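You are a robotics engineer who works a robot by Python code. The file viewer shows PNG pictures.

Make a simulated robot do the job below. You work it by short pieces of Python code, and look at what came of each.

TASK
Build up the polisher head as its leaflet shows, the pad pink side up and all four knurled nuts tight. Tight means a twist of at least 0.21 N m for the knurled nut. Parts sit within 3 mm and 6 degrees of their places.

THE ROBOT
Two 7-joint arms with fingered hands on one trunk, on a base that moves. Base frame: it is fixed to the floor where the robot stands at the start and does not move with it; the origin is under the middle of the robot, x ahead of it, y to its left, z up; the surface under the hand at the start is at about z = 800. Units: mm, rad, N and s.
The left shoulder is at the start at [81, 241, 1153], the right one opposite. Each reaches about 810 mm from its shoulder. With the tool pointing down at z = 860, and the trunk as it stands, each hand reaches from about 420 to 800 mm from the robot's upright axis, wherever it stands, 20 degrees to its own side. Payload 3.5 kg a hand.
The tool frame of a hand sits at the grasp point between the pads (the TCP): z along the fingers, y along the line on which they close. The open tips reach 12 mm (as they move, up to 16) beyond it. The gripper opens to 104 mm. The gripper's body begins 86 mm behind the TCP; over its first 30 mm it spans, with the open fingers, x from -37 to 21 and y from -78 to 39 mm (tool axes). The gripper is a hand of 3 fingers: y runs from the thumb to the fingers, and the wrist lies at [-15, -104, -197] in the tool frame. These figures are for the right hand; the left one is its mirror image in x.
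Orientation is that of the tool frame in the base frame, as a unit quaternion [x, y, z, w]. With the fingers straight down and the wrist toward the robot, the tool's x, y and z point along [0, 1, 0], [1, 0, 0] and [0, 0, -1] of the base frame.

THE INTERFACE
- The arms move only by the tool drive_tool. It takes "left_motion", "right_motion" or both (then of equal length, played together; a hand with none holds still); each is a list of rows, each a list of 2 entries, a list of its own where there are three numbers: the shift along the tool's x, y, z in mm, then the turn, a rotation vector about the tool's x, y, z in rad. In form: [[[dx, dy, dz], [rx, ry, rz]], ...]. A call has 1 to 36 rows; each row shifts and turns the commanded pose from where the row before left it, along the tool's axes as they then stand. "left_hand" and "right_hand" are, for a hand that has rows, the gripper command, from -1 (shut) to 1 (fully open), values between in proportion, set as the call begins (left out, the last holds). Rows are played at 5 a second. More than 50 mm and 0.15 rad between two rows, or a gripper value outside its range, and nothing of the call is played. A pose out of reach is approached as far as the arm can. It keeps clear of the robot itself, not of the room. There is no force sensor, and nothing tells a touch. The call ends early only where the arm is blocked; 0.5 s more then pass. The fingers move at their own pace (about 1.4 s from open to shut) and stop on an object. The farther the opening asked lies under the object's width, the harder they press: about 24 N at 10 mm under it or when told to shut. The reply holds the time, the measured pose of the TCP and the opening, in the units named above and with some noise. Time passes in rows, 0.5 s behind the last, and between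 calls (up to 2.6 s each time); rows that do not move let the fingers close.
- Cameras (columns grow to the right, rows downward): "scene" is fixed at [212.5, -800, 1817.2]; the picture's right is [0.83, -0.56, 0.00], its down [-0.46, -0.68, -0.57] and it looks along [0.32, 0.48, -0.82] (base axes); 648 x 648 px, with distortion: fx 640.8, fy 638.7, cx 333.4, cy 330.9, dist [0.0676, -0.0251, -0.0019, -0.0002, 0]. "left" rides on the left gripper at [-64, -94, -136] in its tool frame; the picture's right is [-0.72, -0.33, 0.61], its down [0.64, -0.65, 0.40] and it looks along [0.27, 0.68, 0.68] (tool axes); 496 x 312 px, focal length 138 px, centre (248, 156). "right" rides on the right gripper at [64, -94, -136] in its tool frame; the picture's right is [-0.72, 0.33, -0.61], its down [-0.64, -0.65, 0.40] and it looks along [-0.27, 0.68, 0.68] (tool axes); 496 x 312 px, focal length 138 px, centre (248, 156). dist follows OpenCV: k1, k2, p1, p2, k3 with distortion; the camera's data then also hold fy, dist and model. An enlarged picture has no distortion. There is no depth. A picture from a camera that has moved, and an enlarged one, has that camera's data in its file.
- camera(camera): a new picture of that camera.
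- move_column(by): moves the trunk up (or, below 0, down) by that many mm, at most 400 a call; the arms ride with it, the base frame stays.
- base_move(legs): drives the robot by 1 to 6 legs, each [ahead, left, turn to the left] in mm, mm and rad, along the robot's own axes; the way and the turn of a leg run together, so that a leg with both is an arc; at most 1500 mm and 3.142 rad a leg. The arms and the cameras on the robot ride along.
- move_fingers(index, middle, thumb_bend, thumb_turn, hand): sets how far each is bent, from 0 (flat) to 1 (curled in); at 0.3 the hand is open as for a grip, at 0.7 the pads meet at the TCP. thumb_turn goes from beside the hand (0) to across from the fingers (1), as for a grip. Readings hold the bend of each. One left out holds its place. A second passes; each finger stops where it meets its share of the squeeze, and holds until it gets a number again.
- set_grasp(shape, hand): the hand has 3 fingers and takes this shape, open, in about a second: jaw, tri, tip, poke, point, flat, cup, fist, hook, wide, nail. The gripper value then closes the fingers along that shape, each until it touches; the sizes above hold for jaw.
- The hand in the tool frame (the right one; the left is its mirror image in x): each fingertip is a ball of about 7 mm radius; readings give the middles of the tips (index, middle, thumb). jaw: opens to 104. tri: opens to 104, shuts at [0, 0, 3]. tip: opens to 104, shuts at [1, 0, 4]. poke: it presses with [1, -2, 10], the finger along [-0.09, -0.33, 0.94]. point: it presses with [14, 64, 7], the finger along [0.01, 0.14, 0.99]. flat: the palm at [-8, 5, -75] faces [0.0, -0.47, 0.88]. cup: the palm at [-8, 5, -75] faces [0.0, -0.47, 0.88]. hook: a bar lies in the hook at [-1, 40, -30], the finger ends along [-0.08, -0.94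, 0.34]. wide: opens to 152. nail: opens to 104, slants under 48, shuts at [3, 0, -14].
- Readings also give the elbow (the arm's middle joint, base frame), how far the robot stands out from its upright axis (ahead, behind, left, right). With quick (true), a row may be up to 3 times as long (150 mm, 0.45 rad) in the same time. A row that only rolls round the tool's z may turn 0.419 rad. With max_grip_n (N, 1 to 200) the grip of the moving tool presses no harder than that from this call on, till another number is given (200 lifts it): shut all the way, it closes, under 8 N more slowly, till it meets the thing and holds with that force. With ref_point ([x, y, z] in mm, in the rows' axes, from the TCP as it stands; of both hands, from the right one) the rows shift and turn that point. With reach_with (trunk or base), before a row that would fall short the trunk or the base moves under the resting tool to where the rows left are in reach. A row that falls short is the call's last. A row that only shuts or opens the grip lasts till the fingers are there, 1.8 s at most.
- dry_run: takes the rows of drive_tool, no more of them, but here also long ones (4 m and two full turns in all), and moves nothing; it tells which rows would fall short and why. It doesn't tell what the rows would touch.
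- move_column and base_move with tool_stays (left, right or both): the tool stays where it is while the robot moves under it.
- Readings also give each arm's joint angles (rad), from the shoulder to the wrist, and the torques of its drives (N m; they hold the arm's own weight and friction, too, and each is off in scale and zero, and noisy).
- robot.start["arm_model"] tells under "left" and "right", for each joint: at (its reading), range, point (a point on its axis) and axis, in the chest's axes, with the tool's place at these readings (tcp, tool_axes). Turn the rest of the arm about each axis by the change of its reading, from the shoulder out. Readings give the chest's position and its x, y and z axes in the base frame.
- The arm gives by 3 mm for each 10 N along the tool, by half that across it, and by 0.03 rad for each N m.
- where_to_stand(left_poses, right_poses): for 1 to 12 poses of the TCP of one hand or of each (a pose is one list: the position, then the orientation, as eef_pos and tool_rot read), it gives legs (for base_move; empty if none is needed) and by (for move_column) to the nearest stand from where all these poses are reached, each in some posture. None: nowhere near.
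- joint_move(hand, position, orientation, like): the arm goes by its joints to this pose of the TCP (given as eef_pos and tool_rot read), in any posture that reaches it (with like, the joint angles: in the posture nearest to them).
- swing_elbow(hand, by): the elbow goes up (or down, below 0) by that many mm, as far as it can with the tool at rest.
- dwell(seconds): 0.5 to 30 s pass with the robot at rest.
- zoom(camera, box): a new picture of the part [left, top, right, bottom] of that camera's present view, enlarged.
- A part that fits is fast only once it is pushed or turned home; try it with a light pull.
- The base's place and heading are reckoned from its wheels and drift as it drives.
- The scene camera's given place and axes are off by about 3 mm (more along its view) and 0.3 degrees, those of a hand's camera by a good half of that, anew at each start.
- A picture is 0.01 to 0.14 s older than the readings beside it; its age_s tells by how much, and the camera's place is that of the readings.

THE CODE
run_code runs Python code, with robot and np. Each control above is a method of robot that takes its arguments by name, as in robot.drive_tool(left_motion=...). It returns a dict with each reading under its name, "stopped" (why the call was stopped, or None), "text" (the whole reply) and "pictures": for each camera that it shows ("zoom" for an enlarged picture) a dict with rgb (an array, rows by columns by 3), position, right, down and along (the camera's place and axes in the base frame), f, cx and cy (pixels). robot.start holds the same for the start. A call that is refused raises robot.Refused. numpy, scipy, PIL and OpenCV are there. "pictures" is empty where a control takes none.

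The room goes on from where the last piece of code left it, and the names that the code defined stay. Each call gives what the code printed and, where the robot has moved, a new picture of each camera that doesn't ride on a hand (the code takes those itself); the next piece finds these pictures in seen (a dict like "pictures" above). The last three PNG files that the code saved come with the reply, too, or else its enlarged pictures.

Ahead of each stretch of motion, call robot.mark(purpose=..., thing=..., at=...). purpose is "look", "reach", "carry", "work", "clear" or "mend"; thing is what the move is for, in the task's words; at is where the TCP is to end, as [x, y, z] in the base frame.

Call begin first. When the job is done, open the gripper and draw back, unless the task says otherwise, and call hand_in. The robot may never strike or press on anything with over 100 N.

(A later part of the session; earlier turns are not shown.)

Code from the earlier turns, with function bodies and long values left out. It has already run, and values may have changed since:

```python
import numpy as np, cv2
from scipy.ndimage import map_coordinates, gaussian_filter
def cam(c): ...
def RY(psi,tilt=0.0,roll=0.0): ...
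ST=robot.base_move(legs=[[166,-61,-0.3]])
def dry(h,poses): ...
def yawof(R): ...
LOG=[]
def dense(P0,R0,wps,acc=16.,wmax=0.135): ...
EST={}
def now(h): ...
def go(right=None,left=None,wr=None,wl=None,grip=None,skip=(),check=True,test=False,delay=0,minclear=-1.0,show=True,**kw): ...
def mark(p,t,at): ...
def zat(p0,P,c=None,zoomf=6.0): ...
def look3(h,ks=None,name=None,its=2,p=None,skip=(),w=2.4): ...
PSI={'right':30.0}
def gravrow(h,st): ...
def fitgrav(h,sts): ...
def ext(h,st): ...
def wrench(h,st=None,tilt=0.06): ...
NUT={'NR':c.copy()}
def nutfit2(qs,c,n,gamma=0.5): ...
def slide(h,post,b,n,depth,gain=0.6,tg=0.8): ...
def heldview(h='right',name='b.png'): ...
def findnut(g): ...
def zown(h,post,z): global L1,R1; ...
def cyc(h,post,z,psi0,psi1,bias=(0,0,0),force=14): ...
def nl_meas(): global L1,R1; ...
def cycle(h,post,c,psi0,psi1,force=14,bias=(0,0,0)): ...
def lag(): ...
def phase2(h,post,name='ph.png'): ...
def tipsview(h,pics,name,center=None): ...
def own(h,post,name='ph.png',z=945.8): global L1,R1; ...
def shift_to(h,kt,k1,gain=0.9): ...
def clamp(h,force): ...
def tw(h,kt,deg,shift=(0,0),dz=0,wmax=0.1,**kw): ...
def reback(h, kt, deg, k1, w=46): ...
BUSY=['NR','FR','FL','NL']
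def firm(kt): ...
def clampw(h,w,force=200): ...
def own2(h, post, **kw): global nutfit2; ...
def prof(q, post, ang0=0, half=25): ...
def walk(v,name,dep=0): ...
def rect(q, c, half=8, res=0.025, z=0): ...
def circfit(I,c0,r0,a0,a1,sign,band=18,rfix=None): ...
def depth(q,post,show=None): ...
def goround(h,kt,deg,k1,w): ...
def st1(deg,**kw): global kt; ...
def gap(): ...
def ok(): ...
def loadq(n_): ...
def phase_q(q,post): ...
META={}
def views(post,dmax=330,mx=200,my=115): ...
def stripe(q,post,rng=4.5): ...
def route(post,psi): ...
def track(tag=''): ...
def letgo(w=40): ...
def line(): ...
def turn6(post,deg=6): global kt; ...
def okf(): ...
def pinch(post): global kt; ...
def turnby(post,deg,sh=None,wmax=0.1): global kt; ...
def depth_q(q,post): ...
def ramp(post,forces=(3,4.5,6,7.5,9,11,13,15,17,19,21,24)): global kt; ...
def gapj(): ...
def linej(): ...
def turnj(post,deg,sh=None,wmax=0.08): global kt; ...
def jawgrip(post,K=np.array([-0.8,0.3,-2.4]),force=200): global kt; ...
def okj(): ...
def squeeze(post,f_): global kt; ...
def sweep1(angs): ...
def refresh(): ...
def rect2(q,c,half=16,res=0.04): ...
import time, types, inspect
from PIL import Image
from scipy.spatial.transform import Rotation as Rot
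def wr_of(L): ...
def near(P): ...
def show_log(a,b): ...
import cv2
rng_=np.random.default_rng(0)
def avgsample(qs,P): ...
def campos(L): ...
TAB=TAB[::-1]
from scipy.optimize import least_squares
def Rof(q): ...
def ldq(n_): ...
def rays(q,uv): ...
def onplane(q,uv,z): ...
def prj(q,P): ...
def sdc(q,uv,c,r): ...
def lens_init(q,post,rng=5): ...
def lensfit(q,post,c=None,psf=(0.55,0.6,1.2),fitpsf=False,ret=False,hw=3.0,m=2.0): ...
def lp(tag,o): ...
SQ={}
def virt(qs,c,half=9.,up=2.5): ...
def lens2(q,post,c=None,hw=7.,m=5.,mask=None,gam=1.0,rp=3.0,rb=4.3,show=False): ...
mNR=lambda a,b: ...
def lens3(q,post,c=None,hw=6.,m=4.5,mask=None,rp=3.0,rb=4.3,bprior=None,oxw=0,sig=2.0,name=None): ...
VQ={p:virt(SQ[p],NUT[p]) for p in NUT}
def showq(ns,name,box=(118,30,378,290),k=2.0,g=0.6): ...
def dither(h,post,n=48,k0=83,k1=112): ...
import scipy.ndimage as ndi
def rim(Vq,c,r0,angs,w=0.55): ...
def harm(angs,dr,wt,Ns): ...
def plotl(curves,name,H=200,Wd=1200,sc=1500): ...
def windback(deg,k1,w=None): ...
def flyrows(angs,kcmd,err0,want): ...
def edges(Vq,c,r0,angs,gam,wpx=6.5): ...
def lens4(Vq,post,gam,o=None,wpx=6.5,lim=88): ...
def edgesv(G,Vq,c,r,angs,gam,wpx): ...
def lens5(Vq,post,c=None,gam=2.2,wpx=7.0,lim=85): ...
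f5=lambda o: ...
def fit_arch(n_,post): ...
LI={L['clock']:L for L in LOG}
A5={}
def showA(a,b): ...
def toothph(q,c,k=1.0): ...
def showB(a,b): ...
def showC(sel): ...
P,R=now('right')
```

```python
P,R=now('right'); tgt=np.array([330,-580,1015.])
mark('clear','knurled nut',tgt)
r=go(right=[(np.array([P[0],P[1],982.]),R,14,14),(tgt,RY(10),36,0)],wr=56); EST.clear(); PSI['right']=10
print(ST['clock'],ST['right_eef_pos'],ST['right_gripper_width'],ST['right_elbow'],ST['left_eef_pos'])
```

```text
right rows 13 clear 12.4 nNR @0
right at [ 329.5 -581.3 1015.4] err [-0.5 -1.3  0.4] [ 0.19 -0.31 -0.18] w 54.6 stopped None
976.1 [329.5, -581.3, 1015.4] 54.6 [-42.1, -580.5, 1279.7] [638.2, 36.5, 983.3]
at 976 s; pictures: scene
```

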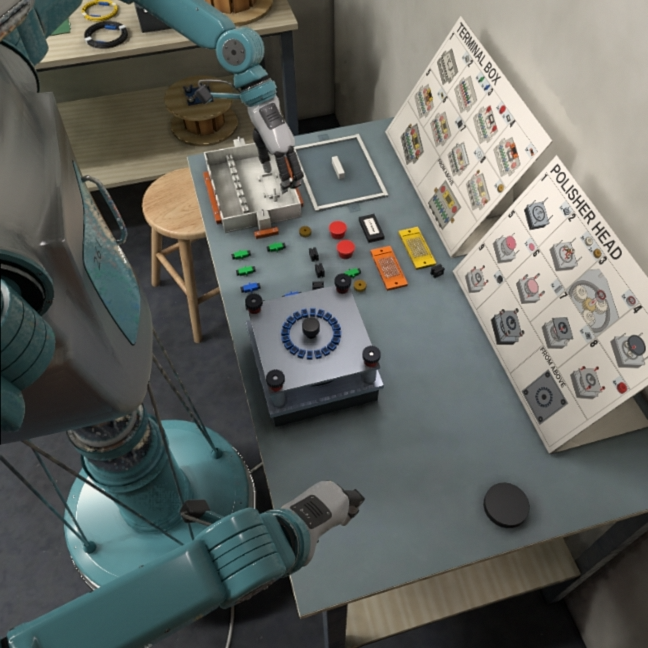

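```python
ps=cam('scene'); SQ2={}
for post in NUT:
    SQ2[post]=[zat(ps,NUT[post]+np.r_[rng_.uniform(-8,8,2),0],zoomf=648/k) for k in range(108,140)]
    o=lens5(virt(SQ2[post],NUT[post]),post,c=NUT[post].copy(),wpx=8); h_=[lens5(virt(SQ2[post][i::2],NUT[post]),post,c=NUT[post].copy(),wpx=8)['d'] for i in (0,1)]
    ph=np.mean([toothph(q,o['c'],o['k'])[0] for q in SQ2[post][:8]])
    if post!='NR': o0=lens5(VQ[post],post,c=NUT[post].copy(),wpx=8); ph0=np.mean([toothph(q,o0['c'],o0['k'])[0] for q in SQ[post][:8]])
    else: ph0=np.nan
    print(post,f5(o),np.round(h_,3),'phase %.1f (at 963 s %.1f)'%(ph,ph0),(o['c']-NUT[post]).round(2))
C_=np.mean(list(NUT.values()),0)-[0,0,55]
Image.fromarray(zat(ps,C_,zoomf=3.6)['rgb']).save('a.png')
Image.fromarray(robot.zoom(camera='scene',box=[448,150,648,460])['pictures']['zoom']['rgb']).save('b.png')
pl=look3('left',skip=BUSY); Image.fromarray(cv2.resize(zat(pl,C_+[0,0,10],zoomf=2.0)['rgb'],None,fx=2,fy=2,interpolation=cv2.INTER_CUBIC)).save('c.png'); track('end')
```

```text
NR d 2.828 k 0.9975 rms 0.015 dp -0.001 el 59.0 az 67 (146, 38, 7) [2.828 2.828] phase 5.0 (at 963 s nan) [-0.05  0.29  0.  ]
FR d 2.782 k 0.9976 rms 0.011 dp -0.001 el 57.1 az 50 (234, 53, 8) [2.788 2.777] phase 3.6 (at 963 s 3.3) [0.04 0.36 0.  ]
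FL d 2.803 k 0.9999 rms 0.012 dp -0.000 el 50.7 az 55 (113, 35, 5) [2.8   2.808] phase 3.9 (at 963 s 3.4) [0.02 0.36 0.  ]
NL d 2.849 k 1.0000 rms 0.011 dp -0.001 el 51.9 az 68 (79, 27, 5) [2.849 2.851] phase -4.6 (at 963 s -4.7) [0.02 0.5  0.  ]
left tcp [638.1  36.8 984.4] read [638.2  36.5 983.3] yaw -85.5
left tcp [638.1  36.8 984.4] read [638.2  36.5 983.3] yaw -85.5
end 976.1 NL -7.2(2.9,50) NR 2.6(0.5,50) FR -0.7(1.3,40) FL 1.9(1.1,50)
at 976 s; pictures: a.png, b.png, c.png
```

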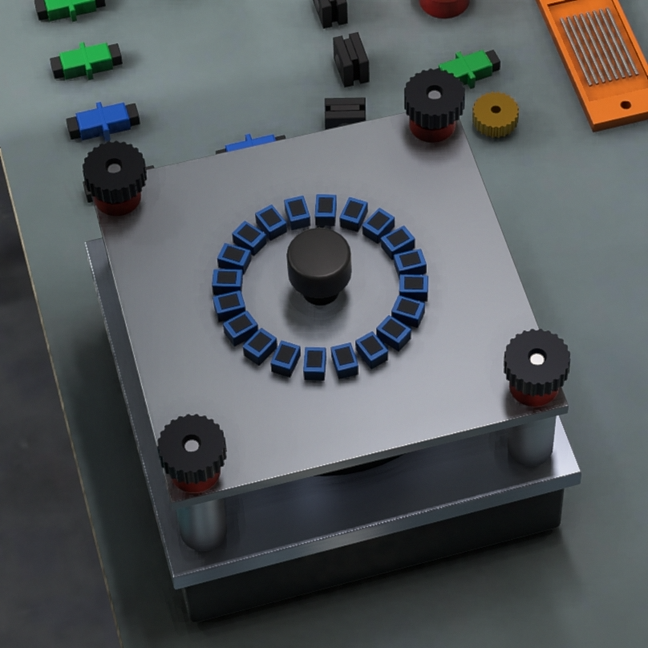

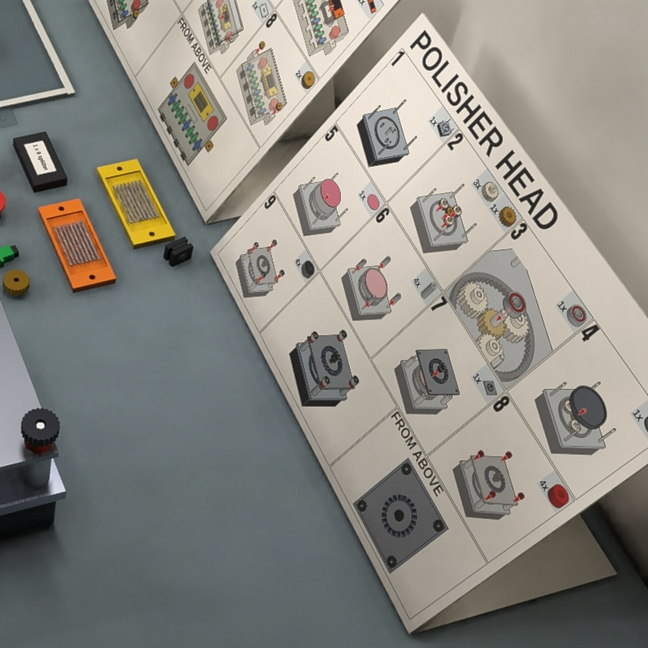

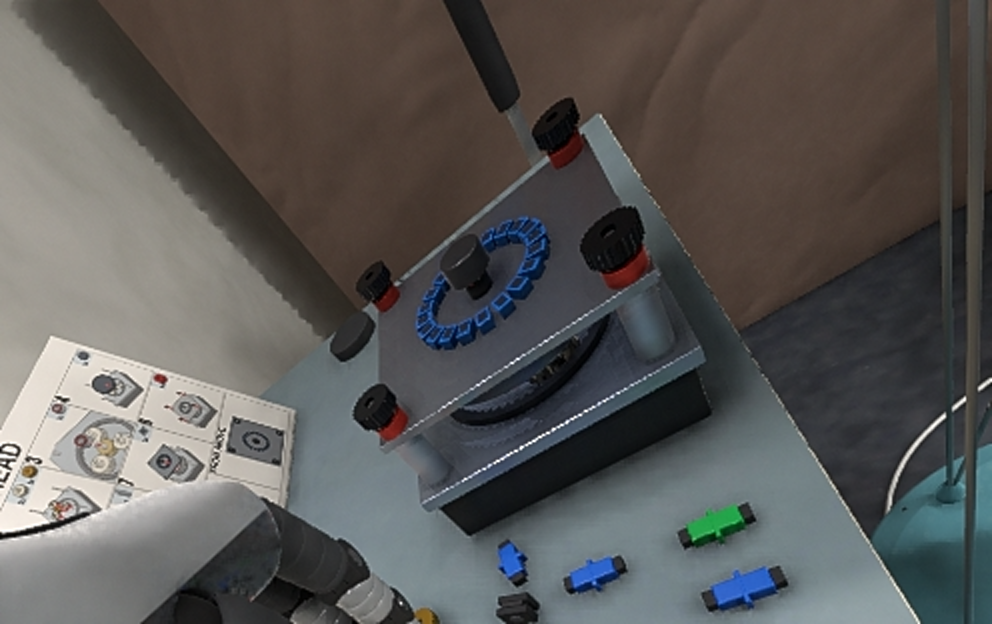

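```python
Va,Vb=virt(SQ['NR'],NUT['NR'],half=17),virt(SQ2['NR'],NUT['NR'],half=17); print(Va['position'],Vb['position'],Va['along'],Vb['along'])
o=lens5(Vb,'NR',c=NUT['NR'].copy(),wpx=8); c=o['c']; a0=np.radians(o['az']); el=np.radians(o['el']); k=o['k']; D=o['d']*k
poly=lambda a:np.cos(np.pi/16)/np.cos((a-np.radians(5.6))%(np.pi/8)-np.pi/16)
thp=np.radians(np.arange(20,100,2.)); thn=np.radians(np.arange(-34,34.1,1.5))+np.pi; thf=np.radians(np.arange(35,70,2.))
for gam in (1.6,2.2):
    E=[]
    for Vq in (Va,Vb):
        G=Vq['rgb'].astype(float).mean(2); E.append([edgesv(G,Vq,c-[0,0,D],k*3.03*poly(a0+thp),a0+thp,gam,8),edgesv(G,Vq,c,k*4.39,a0+thn,gam,8),edgesv(G,Vq,c,k*4.39,a0+thf,gam,8)])
    for j,nm in enumerate(('post','near','far')):
        print(gam,nm,'levels',[(int(e[j][2].mean()),int(e[j][3].mean())) for e in E],'now-before',np.round((E[1][j][0]-E[0][j][0])[::4],3))
def rectv(Vq,c,half=17,res=0.05):
    d=c-Vq['position']; u=np.r_[d[:2]/np.linalg.norm(d[:2]),0]; v=np.cross(u,[0,0,1.]); g=np.arange(-half,half,res); A,B=np.meshgrid(g,-g)
    uv=prj(Vq,c+A.reshape(-1,1)*v+B.reshape(-1,1)*u); return cv2.remap(Vq['rgb'].astype(np.float32),uv[:,0].reshape(A.shape).astype(np.float32),uv[:,1].reshape(A.shape).astype(np.float32),cv2.INTER_CUBIC)
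Image.fromarray(np.hstack([np.clip(255*(np.clip(rectv(v_,c),0,255)/255)**0.5,0,255).astype(np.uint8) for v_ in (Va,Vb)])).save('a.png')
Image.fromarray(np.zeros((8,8,3),np.uint8)).save('b.png'); Image.fromarray(np.zeros((8,8,3),np.uint8)).save('c.png')
```

```text
[ 209.7408928  -802.1189578  1818.35408913] [ 209.7408928  -802.1189578  1818.35408913] [ 0.31396065  0.47572329 -0.82165447] [ 0.31396065  0.47572329 -0.82165447]
1.6 post levels [(140, 14), (139, 12)] now-before [0.012 0.018 0.01  0.017 0.014 0.011 0.015 0.014 0.007 0.006]
1.6 near levels [(145, 29), (146, 38)] now-before [-0.016 -0.01  -0.003 -0.001 -0.009 -0.01  -0.006 -0.009 -0.004 -0.018
 -0.018 -0.018]
1.6 far levels [(12, 29), (11, 36)] now-before [0.007 0.021 0.01  0.126 0.363]
2.2 post levels [(140, 14), (139, 12)] now-before [0.009 0.015 0.007 0.014 0.01  0.006 0.01  0.011 0.006 0.006]
2.2 near levels [(145, 29), (146, 38)] now-before [-0.013 -0.004  0.003  0.004 -0.003 -0.005 -0.004 -0.008 -0.003 -0.015
 -0.019 -0.019]
2.2 far levels [(12, 29), (11, 36)] now-before [0.013 0.026 0.016 0.134 0.376]
at 976 s; pictures: a.png, b.png, c.png
```

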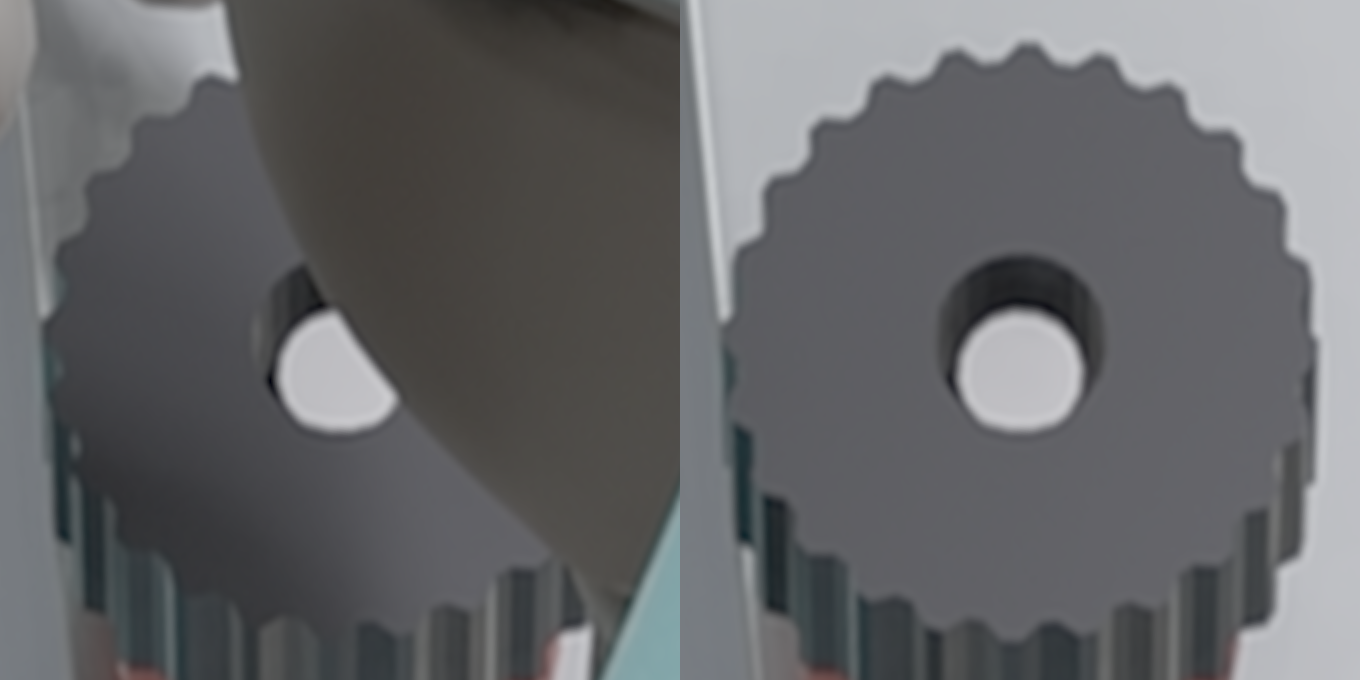

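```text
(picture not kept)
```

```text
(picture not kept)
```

```python
refresh(); far_={}
for post in NUT:
    far_[post]=[]
    for n_ in sorted(META):
        j=META[n_]
        if not(6700<n_<7625) or j['f']<800 or j['f']>900 or np.linalg.norm(np.array(j['position'])-[567,127,1121])>15: continue
        d=NUT[post]-np.array(j['position']); x=np.array([d@np.array(j['right']),d@np.array(j['down']),d@np.array(j['along'])]); uv=j['f']*x[:2]/x[2]+[j['cx'],j['cy']]
        if abs(uv[0]-248)<190 and abs(uv[1]-156)<90: far_[post].append(n_)
    print(post,far_[post])
pl=look3('left',skip=BUSY)
LQ={post:[zat(pl,NUT[post]-[0,0,10]+np.r_[rng_.uniform(-6,6,2),0],zoomf=496/(83+(i*7)%29)) for i in range(40)] for post in ('NR','NL')}
def crop_at(q,P,half=70,k=3):
    uv=prj(q,P)[0]; I=cv2.getRectSubPix(q['rgb'].astype(np.float32),(2*half,2*half),(float(uv[0]),float(uv[1]))); return cv2.resize(np.clip(255*(np.clip(I,0,255)/255)**0.6,0,255).astype(np.uint8),None,fx=k,fy=k,interpolation=cv2.INTER_CUBIC)
for post,nm,hf,kk in (('NR','a.png',60,3),('NL','b.png',90,2)):
    ims=[]
    for n_ in far_[post][-11:]:
        I=crop_at(loadq(n_),NUT[post]-[0,0,12],hf,kk); cv2.putText(I,str(n_),(5,22),0,0.7,(255,255,0),2); ims.append(I)
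    ims.append(crop_at(virt(LQ[post],NUT[post]-[0,0,12],half=45,up=1.0),NUT[post]-[0,0,12],hf,kk))
    while len(ims)%4: ims.append(ims[0]*0)
    Image.fromarray(np.vstack([np.hstack(ims[i:i+4]) for i in range(0,len(ims),4)])).save(nm)
```

```text
NR [6763, 6904, 6973, 7086, 7182, 7286, 7406, 7505, 7531, 7596, 7621]
FR [6764, 6905, 6974, 7087, 7183, 7287, 7407, 7506, 7532, 7597]
FL [6765, 6906, 6975, 7088, 7184, 7288, 7408, 7507, 7533, 7598]
NL [6762, 6903, 6960, 6972, 7085, 7181, 7285, 7405, 7504, 7530, 7595]
left tcp [638.1  36.9 984.4] read [638.2  36.5 983.3] yaw -85.5
at 976 s; pictures: a.png, b.png
```

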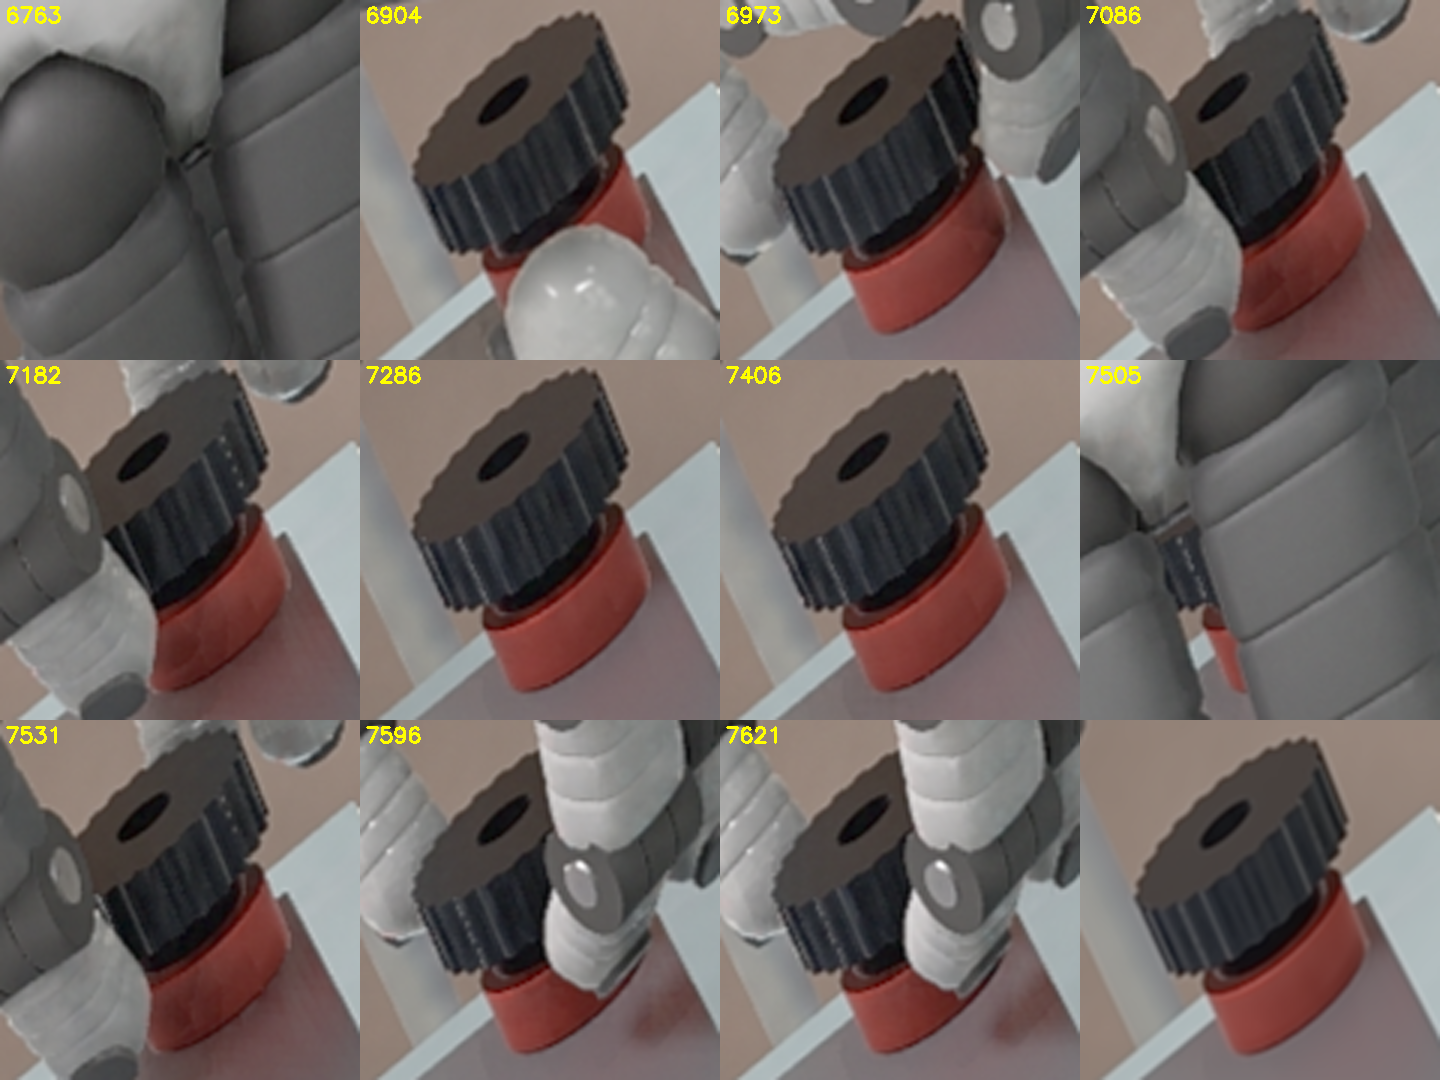

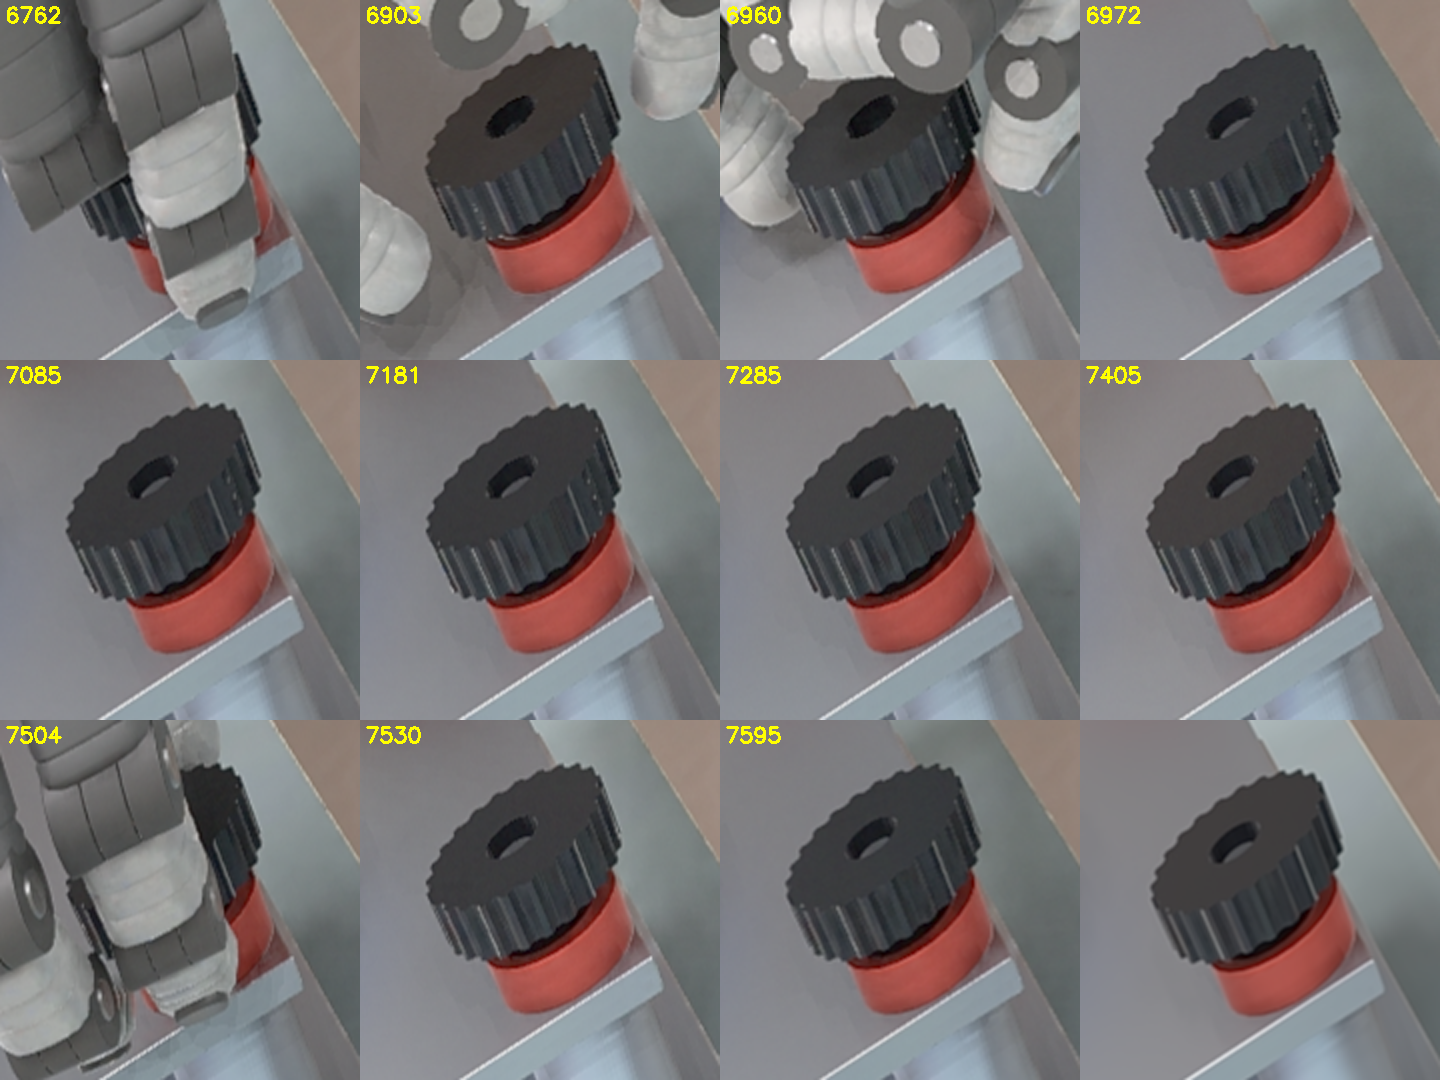

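```python
def vgrid(pos,P,hx=30,hy=(-26,22),res=0.12):
    a=P-pos; D=np.linalg.norm(a); a=a/D; rx=np.cross(a,[0,0,1.]); rx/=np.linalg.norm(rx); up=np.cross(rx,a)
    X,Y=np.meshgrid(np.arange(-hx,hx,res),np.arange(hy[1],hy[0],-res)); return X,Y,D,a,rx,up
def vsample(q,G,X,Y,D,a,rx,up,rot=(0,0,0),sh=(0,0)):
    d=D*a+(X.ravel()[:,None]+sh[0])*rx+(Y.ravel()[:,None]+sh[1])*up; Rr=Rot.from_rotvec((rot[0]*up+rot[1]*rx)/D+rot[2]*a/30).as_matrix(); x=d@Rr.T@Rof(q); uv=q['f']*x[:,:2]/x[:,2:]+[q['cx'],q['cy']]
    return map_coordinates(G,[uv[:,1],uv[:,0]],order=3,mode='nearest',prefilter=False).reshape(X.shape)
def prep(q,s=0.6): return ndi.spline_filter(ndi.gaussian_filter(q['rgb'].astype(float).mean(2),s))
TM={}
for post in ('NR','NL'):
    g=vgrid(LQ[post][0]['position'],NUT[post]-[0,0,10]); TM[post]=(g,np.mean([vsample(q,prep(q),*g) for q in LQ[post]],0))
ims=[]
for post in TM:
    (X,Y,*_),T=TM[post]; I=cv2.cvtColor(np.clip(255*(np.clip(T,0,255)/255)**0.7,0,255).astype(np.uint8),cv2.COLOR_GRAY2RGB); I=cv2.resize(I,None,fx=1.6,fy=1.6,interpolation=cv2.INTER_CUBIC)
    for x in range(-30,30,5): cv2.line(I,(int((x+30)/0.12*1.6),0),(int((x+30)/0.12*1.6),12),(255,255,0),1); cv2.putText(I,str(x),(int((x+30)/0.12*1.6)+2,22),0,0.4,(255,255,0),1)
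    for y in range(-25,22,5): cv2.line(I,(0,int((22-y)/0.12*1.6)),(12,int((22-y)/0.12*1.6)),(255,255,0),1); cv2.putText(I,str(y),(14,int((22-y)/0.12*1.6)+4),0,0.4,(255,255,0),1)
    ims.append(I)
Image.fromarray(np.hstack(ims)).save('a.png'); Image.fromarray(np.zeros((8,8,3),np.uint8)).save('b.png')
print([(p,np.degrees(np.arcsin(-TM[p][0][3][2])).round(1),TM[p][0][2].round()) for p in TM])
print([(n,META[n]['position']) for n in far_['NR']],LQ['NR'][0]['position'])
```

```text
[('NR', np.float64(21.4), np.float64(507.0)), ('NL', np.float64(30.7), np.float64(363.0))]
[(6763, [567.1, 125.0, 1120.6]), (6904, [567.1, 125.0, 1120.5]), (6973, [567.1, 125.0, 1120.5]), (7086, [567.0, 125.0, 1120.5]), (7182, [567.0, 125.0, 1120.5]), (7286, [567.0, 125.0, 1120.5]), (7406, [567.0, 125.0, 1120.5]), (7505, [567.0, 125.0, 1120.5]), (7531, [567.0, 125.0, 1120.5]), (7596, [567.1, 125.1, 1120.6]), (7621, [567.1, 125.1, 1120.6])] [ 567.1480658   127.53205224 1120.8383868 ]
at 976 s; pictures: a.png, b.png
```

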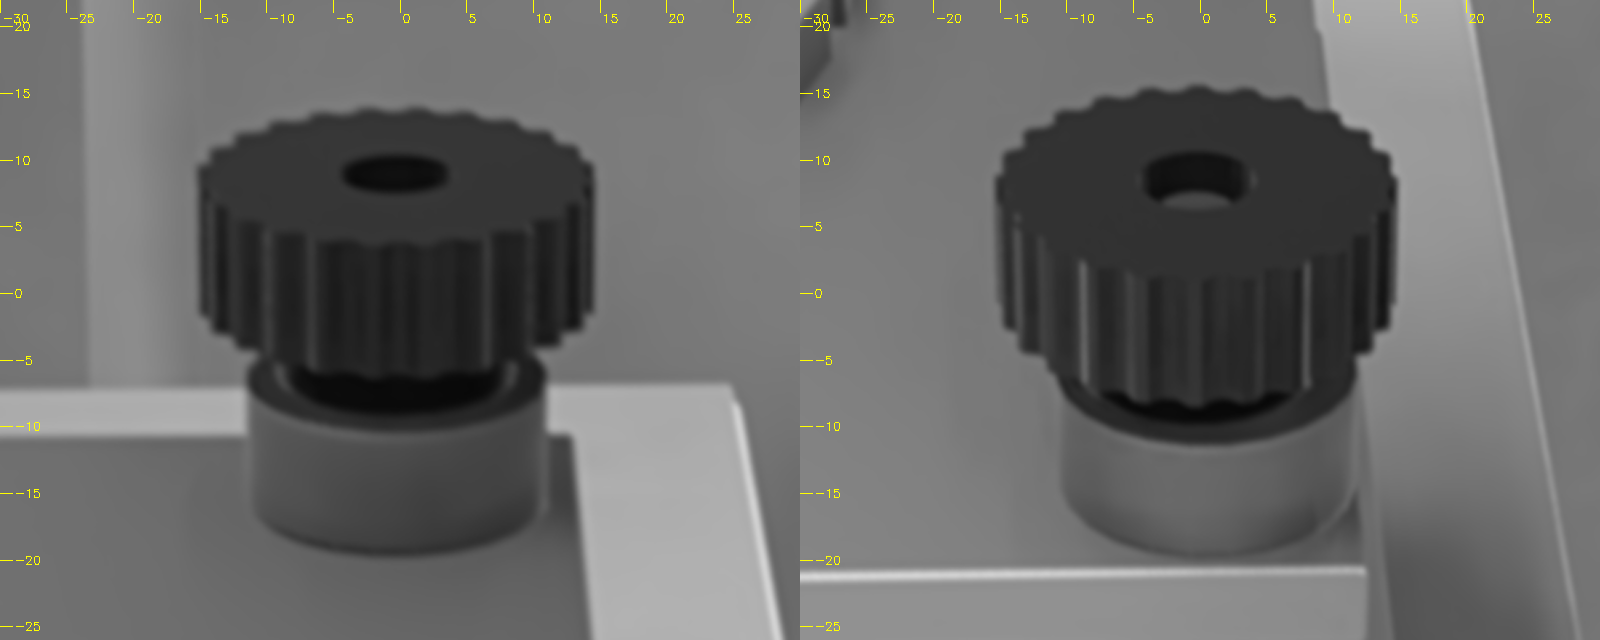

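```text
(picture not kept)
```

```python
def region_fit(q,G,g,T,mask,rot,free=(1,)):
    X,Y,D,a,rx,up=g; Xm,Ym=X[mask][::2],Y[mask][::2]; t=T[mask][::2]; xx=(Xm-Xm.mean())/10
    def res(p):
        sh=[0,0]
        for i,f_ in enumerate(free): sh[f_]=p[i]
        s=vsample(q,G,Xm,Ym,D,a,rx,up,rot,sh); B=np.c_[s,s*xx,np.ones(len(s)),xx]; return B@np.linalg.lstsq(B,t,rcond=None)[0]-t
    s=least_squares(res,np.zeros(len(free)),diff_step=None,x_scale=0.1,jac='3-point'); return s.x,np.sqrt(np.mean(s.fun**2))/t.std()
def glob_fit(q,G,g,T,masks):
    X,Y,D,a,rx,up=g; best=None
    # coarse
    sub=(slice(None,None,4),slice(None,None,4)); S=vsample(q,G,X[sub],Y[sub],D,a,rx,up); Tm=T[sub]
    gr=lambda I:np.clip(ndi.gaussian_gradient_magnitude(np.sqrt(np.clip(I,0,None)),1),0,0.6).astype(np.float32); cc=cv2.matchTemplate(gr(S),gr(Tm)[10:-10,10:-10],cv2.TM_CCOEFF_NORMED); iy,ix=np.unravel_index(cc.argmax(),cc.shape)
    p0=np.array([-(ix-10)*0.48,-(iy-10)*0.48,0.])
    def parts(p,ms):
        o=[]
        for m in ms:
            Xm,Ym,t=X[m][::3],Y[m][::3],T[m][::3]; s=vsample(q,G,Xm,Ym,D,a,rx,up,p); B=np.c_[s,np.ones(len(s))]; o.append((B@np.linalg.lstsq(B,t,rcond=None)[0]-t)/t.std())
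        return o
    cands=[p0*[sx,sy,1] for sx in (1,-1) for sy in (1,-1)]; p0=min(cands,key=lambda p:sum(np.mean(r**2) for r in parts(p,masks)))
    ms=masks
    for it in range(2):
        s=least_squares(lambda p:np.r_[np.concatenate(parts(p,ms)),p[2]*3],p0,x_scale=0.1,loss='soft_l1',f_scale=0.2); p0=s.x; e=[np.sqrt(np.mean(r**2)) for r in parts(p0,masks)]; ms=[m for m,x in zip(masks,e) if x<0.3] or masks
    return p0,np.round(e,2)
X,Y=TM['NR'][0][:2]; bx=lambda x0,x1,y0,y1:(X>x0)&(X<x1)&(Y>y0)&(Y<y1)
ell=lambda x0,y0,r,s,w,sg,xl:(abs(Y-(y0+sg*s*np.sqrt(np.clip(r*r-(X-x0)**2,0,None))))<w)&(abs(X-x0)<xl)
s21=np.sin(np.radians(21.4)); s31=np.sin(np.radians(30.7))
REG={'NR':dict(benchL=bx(-29,-13,-8.7,-5.7),benchR=bx(13,23,-8.5,-5.5),plateL=bx(-29,-13,-12.2,-9.2),edgeR=bx(12,16,-24,-13),edgeR2=bx(24,30,-24,-10),spTop=ell(-0.2,-6.2,11.2,s21,0.9,-1,8),spBot=ell(-0.2,-15.4,11.2,s21,1.2,-1,8),nutFar=ell(-0.3,8.7,14.3,s21,1.5,1,11),bore=bx(-5.5,5,6,12),nutNear=ell(-0.3,8.7,14.3,s21,1.2,-1,11)),
     'NL':dict(plateN=bx(-29,11,-22.7,-19.9),edgeR=bx(7.5,11,16,21),edgeR2=bx(18,30,-24,20)&(abs(X-(20+(22-Y)*0.175))<1.5),spTop=ell(0.6,-5.6,11.2,s31,0.9,-1,8),spBot=ell(0.6,-13.9,11.2,s31,0.8,-1,8),nutFar=ell(-0.3,8.2,14.3,s31,1.5,1,9),bore=bx(-4,3.5,8.6,12),nutNear=ell(-0.3,8.2,14.3,s31,1.2,-1,11))}
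GM={'NR':['benchL','benchR','plateL','edgeR','edgeR2'],'NL':['plateN','edgeR','edgeR2']}
def ldl(n_,post):
    q=loadq(n_); R=Rof(q)@dRl; q['right'],q['down'],q['along']=R.T; return q
refresh(); jl=META[max(META)]; dRl=Rof({k:np.array(v) for k,v in jl.items()}).T@Rof(LQ['NL'][0]); print(np.degrees(Rot.from_matrix(dRl).as_rotvec()))
def meas_frame(q,post,tag):
    g,T=TM[post]; G=prep(q); rot,e=glob_fit(q,G,g,T,[REG[post][k] for k in GM[post]]); o=[]; ce=np.sqrt(1-g[3][2]**2)
    for k_,m in REG[post].items():
        if k_.startswith('edge'): continue
        x,r_=region_fit(q,G,g,T,m,rot); o.append('%s %+.3f%s'%(k_,x[0]/ce,'' if r_<0.25 else '?' if r_<0.45 else '??'))
    print(tag,rot.round(2),' '.join(o))
for post in ('NR','NL'):
    for n_ in far_[post]:
        if n_ in (6763,7505,6762,7504): continue
        meas_frame(ldl(n_,post),post,'%s %d'%(post,n_))
    for q in LQ[post][:3]: meas_frame(q,post,post+' now')
```

```text
[-0.05533986 -0.0043342  -0.09800335]
NR 6904 [-0.08 -0.08  0.01] benchL -0.042 benchR -0.015 plateL +0.042 spTop +1.118?? spBot -1.009?? nutFar -0.041? bore -0.049 nutNear +0.144??
NR 6973 [ 0.09 -0.06 -0.01] benchL -0.051 benchR +0.487?? plateL +0.036 spTop -0.104 spBot -0.094 nutFar -0.182? bore -0.070 nutNear +0.151??
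NR 7086 [-0.02 -0.1  -0.05] benchL +0.090?? benchR -0.007 plateL +0.002?? spTop +0.100?? spBot -0.175?? nutFar +0.242?? bore +0.308 nutNear +0.743??
NR 7182 [-0.04 -0.11 -0.04] benchL +0.060?? benchR -0.005 plateL -0.175?? spTop +0.102?? spBot -0.180?? nutFar +0.308?? bore +0.333 nutNear +0.596??
NR 7286 [-0.1  -0.05  0.02] benchL -0.064 benchR -0.008 plateL +0.044 spTop +0.078 spBot +0.012 nutFar +0.301 bore +0.296 nutNear +0.363?
NR 7406 [-0.11 -0.06  0.  ] benchL -0.024 benchR +0.002 plateL +0.017 spTop +0.074 spBot +0.023 nutFar +0.320 bore +0.304 nutNear +0.359?
NR 7531 [-0.08 -0.1  -0.02] benchL +0.236?? benchR +0.004 plateL -0.577?? spTop -0.050? spBot -0.220?? nutFar +0.323?? bore +0.333 nutNear +0.486??
NR 7596 [-1.16 -0.09 -0.05] benchL +0.019 benchR -0.323?? plateL -0.001 spTop -0.322?? spBot -0.069? nutFar +0.042?? bore -0.040?? nutNear +0.292??
NR 7621 [-1.4  -1.16  1.46] benchL +0.062? benchR -0.299?? plateL +0.071? spTop +0.549?? spBot +1.048?? nutFar +1.173?? bore +1.065?? nutNear -2.629??
NR now [ 0.   -0.05  0.01] benchL -0.002 benchR +0.003 plateL +0.001 spTop -0.013 spBot -0.016 nutFar +0.012 bore +0.008 nutNear +0.048?
NR now [-0.02 -0.01  0.  ] benchL -0.004 benchR +0.006 plateL +0.001 spTop -0.009 spBot -0.014 nutFar +0.003 bore -0.005 nutNear +0.022?
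NR now [ 0.01 -0.02  0.  ] benchL +0.004 benchR +0.003 plateL -0.005 spTop -0.013 spBot -0.006 nutFar +0.011 bore -0.002 nutNear +0.049?
NL 6903 [-0.07  0.01 -0.19] plateN +0.043?? spTop +0.026 spBot -0.061? nutFar +0.125?? bore +0.108 nutNear -0.478??
NL 6960 [-0.02  0.05 -0.03] plateN +0.007? spTop -0.078 spBot -0.063 nutFar -0.118?? bore -0.042 nutNear +0.397??
NL 6972 [ 0.32 -0.   -0.03] plateN +0.002 spTop -0.048 spBot -0.086? nutFar -0.064?? bore -0.117 nutNear +0.074??
NL 7085 [-0.05  0.04 -0.04] plateN +0.001 spTop -0.016 spBot -0.056 nutFar -0.018?? bore -0.071 nutNear +1.167??
NL 7181 [-0.05  0.02 -0.04] plateN +0.003 spTop -0.000 spBot -0.050 nutFar -0.010?? bore -0.058 nutNear +0.314??
NL 7285 [-0.07 -0.01  0.01] plateN +0.000 spTop +0.059 spBot -0.004? nutFar +0.060?? bore +0.029 nutNear +0.337??
NL 7405 [-0.1  -0.07  0.  ] plateN +0.001 spTop +0.107 spBot +0.071? nutFar +0.120? bore +0.080 nutNear +0.447??
NL 7530 [-0.07 -0.14 -0.02] plateN +0.002 spTop +0.094 spBot +0.061? nutFar +0.071 bore +0.082 nutNear +0.021?
NL 7595 [ 0.41 -0.14 -0.  ] plateN +0.002 spTop +0.038 spBot +0.010? nutFar +0.021? bore +0.005? nutNear +0.512??
NL now [-0.01 -0.05  0.  ] plateN +0.002 spTop +0.010 spBot -0.032 nutFar +0.025 bore +0.037 nutNear -0.038?
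NL now [-0.02 -0.04  0.01] plateN -0.000 spTop +0.016 spBot -0.046 nutFar +0.017 bore +0.025 nutNear +0.052?
NL now [ 0.01  0.03 -0.01] plateN -0.001 spTop -0.005 spBot -0.013 nutFar -0.014 bore -0.012 nutNear +0.051?
at 976 s; pictures: none, as the robot has not moved
```

```python
showC(lambda n_,post,ck:5480<n_<6575 and post=='FL')
```

```text
Traceback (most recent call last):
  File "code429", line 4, in showC
    o=A5[n_]; ph,am=toothph(ldq(n_),o['c'],0.995); L=LI.get(ck); T_=wr_of(L)[5] if L else np.nan
                                                                    ~~~~~^^^
  File "code403", line 6, in wr_of
    try: return wrench('right')[0]
                ~~~~~~^^^^^^^^^
  File "code192", line 35, in wrench
    st=st or ST; P,R=meas(h,st); J=jac(h,st[h+'_joint angles'],chest(st),P+R@np.array([0,0,3.])); e=ext(h,st)
                                                                                                    ~~~^^^^^^
  File "code192", line 32, in ext
    m=GM[h]; return (np.array(st[h+'_joint torques'])-m['z0'])/m['sc']-gravrow(h,st)@m['x']
      ~~^^^
KeyError: 'right'
at 976 s; pictures: none, as the robot has not moved
```

```python
import dis
def gl_used(f):
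    out=set()
    def walk_(c):
        for ins in dis.get_instructions(c):
            if ins.opname=='LOAD_GLOBAL': out.add(ins.argval)
        for k_ in c.co_consts:
            if isinstance(k_,types.CodeType): walk_(k_)
    walk_(f.__code__); return out
mine=set('X Y REG TM GM bx ell g T prep edges rim harm near poly virt rays prj onplane RES LI TAB CP CK PSF RB RP ZT SETS O3 A5 E D k el a0 c o S_ A_ W_ G C_ V1 V2 VQ SQ RQ LQ dither lp f5 rows sc fn fs_ ps_ idx A B I u v d n e cc a Zz Uw t x j cur dr con hs ims h_ ph Va Vb far_ jl last sub Vq good tgt wp P R r kcmd qs qr ql pr pl ps uv sb sp ab ap g_ mk s_ nm Rof sdc campos avgsample lo i'.split())
for nm_,f_ in list(globals().items()):
    if isinstance(f_,types.FunctionType) and f_.__code__.co_filename.startswith('code') and int(f_.__code__.co_filename[4:])<401:
        hit=gl_used(f_)&mine
        if hit: print(nm_,f_.__code__.co_filename,hit)
import linecache
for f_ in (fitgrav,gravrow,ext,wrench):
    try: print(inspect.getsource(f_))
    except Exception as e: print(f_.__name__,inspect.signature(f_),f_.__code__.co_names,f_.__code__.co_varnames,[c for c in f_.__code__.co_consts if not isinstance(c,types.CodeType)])
```

```text
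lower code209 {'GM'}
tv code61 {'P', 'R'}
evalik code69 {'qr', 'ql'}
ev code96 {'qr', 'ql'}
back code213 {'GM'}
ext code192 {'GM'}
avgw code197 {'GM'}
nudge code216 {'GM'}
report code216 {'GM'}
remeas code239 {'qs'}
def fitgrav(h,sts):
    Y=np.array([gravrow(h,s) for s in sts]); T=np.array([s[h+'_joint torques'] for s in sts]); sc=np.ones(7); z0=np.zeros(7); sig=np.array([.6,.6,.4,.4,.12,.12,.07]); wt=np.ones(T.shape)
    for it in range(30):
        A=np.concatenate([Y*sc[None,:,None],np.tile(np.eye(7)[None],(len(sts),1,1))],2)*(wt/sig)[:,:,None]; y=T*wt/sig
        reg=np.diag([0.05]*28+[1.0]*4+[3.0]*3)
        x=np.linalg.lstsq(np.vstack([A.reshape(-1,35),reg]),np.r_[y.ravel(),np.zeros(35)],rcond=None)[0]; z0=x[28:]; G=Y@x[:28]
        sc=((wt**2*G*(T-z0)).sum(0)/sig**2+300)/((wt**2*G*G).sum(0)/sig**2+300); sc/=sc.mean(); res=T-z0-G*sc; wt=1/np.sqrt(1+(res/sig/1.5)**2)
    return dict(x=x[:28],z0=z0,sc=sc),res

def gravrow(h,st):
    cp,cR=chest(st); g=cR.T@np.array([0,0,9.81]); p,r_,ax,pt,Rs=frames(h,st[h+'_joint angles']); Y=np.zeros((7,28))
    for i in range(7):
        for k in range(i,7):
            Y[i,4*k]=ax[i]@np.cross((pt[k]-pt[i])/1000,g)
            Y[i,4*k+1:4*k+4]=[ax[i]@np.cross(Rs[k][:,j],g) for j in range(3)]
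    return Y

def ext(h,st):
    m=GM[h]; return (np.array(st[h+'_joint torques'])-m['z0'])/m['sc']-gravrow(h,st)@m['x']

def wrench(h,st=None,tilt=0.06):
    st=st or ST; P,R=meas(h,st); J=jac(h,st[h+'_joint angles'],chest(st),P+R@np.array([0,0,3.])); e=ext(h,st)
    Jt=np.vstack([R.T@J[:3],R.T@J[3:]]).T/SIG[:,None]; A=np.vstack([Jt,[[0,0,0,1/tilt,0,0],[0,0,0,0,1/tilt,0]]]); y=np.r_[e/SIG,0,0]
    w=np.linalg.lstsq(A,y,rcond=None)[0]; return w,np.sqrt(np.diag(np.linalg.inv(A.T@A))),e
at 976 s; pictures: none, as the robot has not moved
```

```python
GMASK=GM; ST.clear(); ST.update(LOG[-1]); print(ST['clock'],ST['right_eef_pos'])
def wr_of(L): return wrench('right',st=L)[0]
GM={}
for h in ('right','left'):
    fr=[L for L in LOG if L['clock']>250 and L[h+'_gripper_width']>31]
    # one reading per rest pose is enough for the parked left hand
    if h=='left': fr=[L for i,L in enumerate(fr) if i==0 or np.abs(np.array(L['left_joint angles'])-fr[i-1]['left_joint angles']).max()>0.02]
    GM[h],res_=fitgrav(h,fr); print(h,len(fr),res_.std(0).round(2),GM[h]['sc'].round(3),GM[h]['z0'].round(2))
fr=[L for L in LOG if L['clock']>850 and L['right_gripper_width']>31]; Wf=np.array([wr_of(L) for L in fr]); print('open hand: mean',Wf.mean(0).round(2),'sd',Wf.std(0).round(2))
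LI={L['clock']:L for L in LOG}
for ck in (917.5,918.4,918.9,919.4,930.9,931.4,931.9,932.8,944.3,945.3,946.4,947.6,965.1,970.5,971.6): print(ck,wr_of(LI[ck])[[0,1,2,5]].round(2))
showC(lambda n_,post,ck:5480<n_<6575 and post=='FL')
```

```text
976.1 [329.5, -581.3, 1015.4]
right 147 [0.48 0.34 0.2  0.18 0.05 0.07 0.04] [1.193 0.864 1.163 0.771 0.967 1.038 1.002] [-0.59 -0.24 -0.24 -1.16  0.07  0.09  0.07]
left 10 [0.37 0.28 0.3  0.2  0.05 0.07 0.04] [0.991 1.009 0.999 1.002 1.001 0.999 1.   ] [-0.11 -0.27 -0.23 -0.23  0.02  0.02 -0.02]
open hand: mean [ 0.06  0.06  0.05 -0.   -0.   -0.01] sd [0.27 0.54 0.88 0.01 0.01 0.04]
917.5 [ 0.61 -1.07 -3.81  0.28]
918.4 [ 1.34  0.02 -2.77  0.4 ]
918.9 [ 2.3  -0.46 -2.99  0.33]
919.4 [ 3.1  -0.22 -2.57  0.46]
930.9 [ 4.02  0.7  -2.45  0.39]
931.4 [ 3.87  0.6  -2.06  0.29]
931.9 [ 4.75 -0.18 -2.83  0.35]
932.8 [4.25 3.8  1.44 0.43]
944.3 [ 2.21 -3.11 -0.97  0.14]
945.3 [ 1.81 -2.29 -0.39  0.22]
946.4 [ 2.48 -1.66 -2.48  0.34]
947.6 [ 0.4  -1.03 -2.33  0.28]
965.1 [11.12  0.16 12.88  0.18]
970.5 [ 2.53 -0.31  0.25  0.03]
971.6 [5.98 1.58 1.67 0.14]
5495 FL 627.8 w 46.7 gap46 T0.04 d 2.85 r 0.03 az 29 L79 ph 6.4 (4.1)
5515 FL 629.0 w 46.7 gap46 T-0.06 d 2.83 r 0.03 az 28 L83 ph 6.5 (3.3)
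5530 FL 629.5 w 46.7 gap46 T0.00 d 2.84 r 0.03 az 27 L92 ph 6.4 (3.5)
5545 FL 631.3 w 9.3 gap14 T-0.08 d 2.94 r 0.18 az 26 L58 ph 7.3 (0.8)
5563 FL 634.5 w 45.6 gap46 T-0.09 d 2.81 r 0.03 az 27 L97 ph 6.5 (3.4)
5581 FL 636.1 w 11.5 gap12 T-0.12 d 2.84 r 0.07 az 27 L73 ph -3.3 (1.3)
5601 FL 640.1 w 45.1 gap46 T-0.06 d 2.81 r 0.03 az 40 L94 ph -3.2 (3.8)
5621 FL 641.9 w 7.6 gap17 T-0.12 d 2.13 r 0.28 az 39 L38 ph -1.3 (0.4)
5646 FL 641.9 w 7.6 gap17 T-0.12 d 2.13 r 0.27 az 39 L40 ph 0.2 (0.4)
5667 FL 650.6 w 38.0 gap40 T0.00 d 2.82 r 0.03 az 40 L101 ph -3.6 (3.4)
5693 FL 652.2 w 20.8 gap16 T-0.08 d 2.78 r 0.03 az 40 L98 ph -2.9 (1.5)
5712 FL 652.2 w 20.8 gap16 T-0.08 d 2.78 r 0.03 az 40 L96 ph -2.9 (1.5)
5729 FL 653.7 w 18.7 gap21 T-0.05 d 2.75 r 0.03 az 26 L88 ph 2.0 (1.7)
5750 FL 653.7 w 18.7 gap21 T-0.05 d 2.76 r 0.03 az 26 L95 ph 2.5 (1.8)
5766 FL 659.1 w 18.3 gap21 T0.03 d 2.79 r 0.03 az 12 L91 ph 6.8 (1.9)
5778 FL 666.9 w 18.0 gap22 T-0.11 d 2.80 r 0.03 az -2 L83 ph 0.3 (2.6)
5795 FL 668.1 w 17.9 gap22 T-0.08 d 2.78 r 0.04 az -12 L86 ph -5.9 (2.9)
5806 FL 671.2 w 18.5 gap14 T-0.08 d 2.77 r 0.04 az -22 L81 ph 5.7 (3.0)
5816 FL 671.2 w 18.5 gap14 T-0.08 d 2.73 r 0.03 az -22 L90 ph 3.0 (2.5)
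5826 FL 672.6 w 18.2 gap18 T0.01 d 2.78 r 0.04 az -31 L70 ph -5.9 (3.5)
5835 FL 673.8 w 18.7 gap17 T0.06 d 2.79 r 0.03 az -41 L65 ph -6.7 (3.0)
5845 FL 676.7 w 14.6 gap17 T0.05 d 2.71 r 0.07 az -51 L74 ph 1.4 (3.4)
5855 FL 676.7 w 14.6 gap17 T0.05 d 2.77 r 0.06 az -51 L64 ph -1.3 (3.5)
5867 FL 678.2 w 14.2 gap16 T0.04 d 2.64 r 0.11 az -61 L62 ph 7.3 (2.6)
5879 FL 684.7 w 13.2 gap18 T0.06 d 2.58 r 0.15 az -70 L49 ph -1.1 (2.5)
5901 FL 688.4 w 40.5 gap44 T-0.00 d 2.79 r 0.06 az -71 L60 ph -1.2 (4.1)
5917 FL 688.4 w 40.5 gap44 T-0.00 d 2.78 r 0.06 az -71 L61 ph -1.2 (4.1)
5939 FL 694.0 w 40.5 gap44 T0.07 d 2.79 r 0.03 az 66 L69 ph -1.3 (3.1)
5958 FL 694.0 w 40.5 gap44 T0.07 d 2.77 r 0.03 az 65 L65 ph -0.4 (2.3)
5973 FL 694.0 w 40.5 gap44 T0.07 d 2.84 r 0.24 az 65 L52 ph -0.7 (0.4)
5989 FL 694.0 w 40.5 gap44 T0.07 d 2.81 r 0.04 az 66 L61 ph 0.5 (2.5)
6005 FL 694.0 w 40.5 gap44 T0.07 d 2.82 r 0.04 az 66 L57 ph 0.1 (2.6)
6033 FL 702.7 w 33.0 gap32 T-0.06 d 2.80 r 0.04 az 66 L52 ph -0.2 (3.1)
6050 FL 723.5 w 13.5 gap17 T0.06 d 2.80 r 0.03 az 56 L79 ph -1.9 (3.3)
6068 FL 726.5 w 13.6 gap17 T0.02 d 2.76 r 0.03 az 46 L97 ph -1.4 (1.8)
6086 FL 726.5 w 13.6 gap17 T0.02 d 2.78 r 0.04 az 46 L98 ph -1.4 (1.8)
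6088 FL 726.5 w 13.6 gap17 T0.02 d 2.77 r 0.03 az 46 L102 ph -1.4 (1.8)
6110 FL 726.5 w 13.6 gap17 T0.02 d 2.76 r 0.03 az 46 L94 ph -1.4 (1.9)
6130 FL 764.4 w 31.5 gap35 T-0.01 d 2.79 r 0.03 az 47 L97 ph -1.9 (2.7)
6149 FL 764.4 w 31.5 gap35 T-0.01 d 2.80 r 0.03 az 47 L104 ph -2.0 (2.8)
6151 FL 764.4 w 31.5 gap35 T-0.01 d 2.80 r 0.03 az 47 L90 ph -2.0 (2.7)
6175 FL 764.8 w 31.5 gap35 T0.05 d 2.78 r 0.03 az 46 L120 ph -1.4 (3.4)
6195 FL 767.0 w 11.4 gap16 T0.01 d 2.84 r 0.17 az 46 L46 ph 1.3 (2.0)
6217 FL 767.0 w 11.4 gap16 T0.01 d 2.97 r 0.20 az 46 L41 ph 1.4 (1.6)
6218 FL 767.0 w 11.4 gap16 T0.01 d 3.11 r 0.23 az 46 L50 ph 1.5 (1.7)
6246 FL 782.1 w 41.3 gap41 T-0.05 d 2.83 r 0.03 az -8 L84 ph 1.3 (3.3)
6261 FL 782.1 w 41.3 gap41 T-0.05 d 2.81 r 0.03 az -8 L89 ph 1.4 (3.1)
6275 FL 784.7 w 5.5 gap15 T-0.06 d 3.04 r 0.24 az -4 L102 ph -6.5 (0.6)
6304 FL 787.7 w 18.6 gap22 T-0.04 d 2.84 r 0.03 az -7 L78 ph 2.7 (5.3)
6314 FL 787.7 w 18.6 gap22 T-0.04 d 2.84 r 0.03 az -7 L74 ph 2.8 (5.1)
6335 FL 791.1 w 41.7 gap27 T0.05 d 2.86 r 0.03 az 37 L55 ph 2.8 (4.7)
6357 FL 793.9 w 22.5 gap12 T0.05 d 2.84 r 0.04 az 38 L47 ph 3.4 (4.4)
6377 FL 795.8 w 22.2 gap11 T0.15 d 2.85 r 0.04 az 28 L43 ph 1.6 (4.0)
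6396 FL 796.9 w 18.5 gap8 T-0.07 d 2.87 r 0.05 az 18 L44 ph -3.9 (3.2)
6418 FL 800.2 w 35.4 gap20 T0.02 d 2.86 r 0.04 az 35 L52 ph -5.7 (4.4)
6442 FL 800.2 w 35.4 gap20 T0.02 d 2.87 r 0.04 az 35 L54 ph -5.8 (4.2)
6443 FL 800.2 w 35.4 gap20 T0.02 d 2.98 r 0.04 az 35 L52 ph -5.7 (4.3)
6487 FL 800.2 w 35.4 gap20 T0.02 d 2.84 r 0.04 az 35 L55 ph -5.7 (4.3)
6508 FL 805.2 w 18.2 gap8 T-0.01 d 2.84 r 0.03 az 34 L58 ph -6.8 (3.3)
6537 FL 805.2 w 18.2 gap8 T-0.01 d 2.88 r 0.03 az 34 L60 ph -6.1 (3.3)
6557 FL 805.2 w 18.2 gap8 T-0.01 d 2.87 r 0.03 az 34 L56 ph -6.2 (3.2)
6572 FL 806.9 w 34.2 gap20 T0.09 d 2.87 r 0.04 az 30 L52 ph -5.9 (3.9)
at 976 s; pictures: none, as the robot has not moved
```

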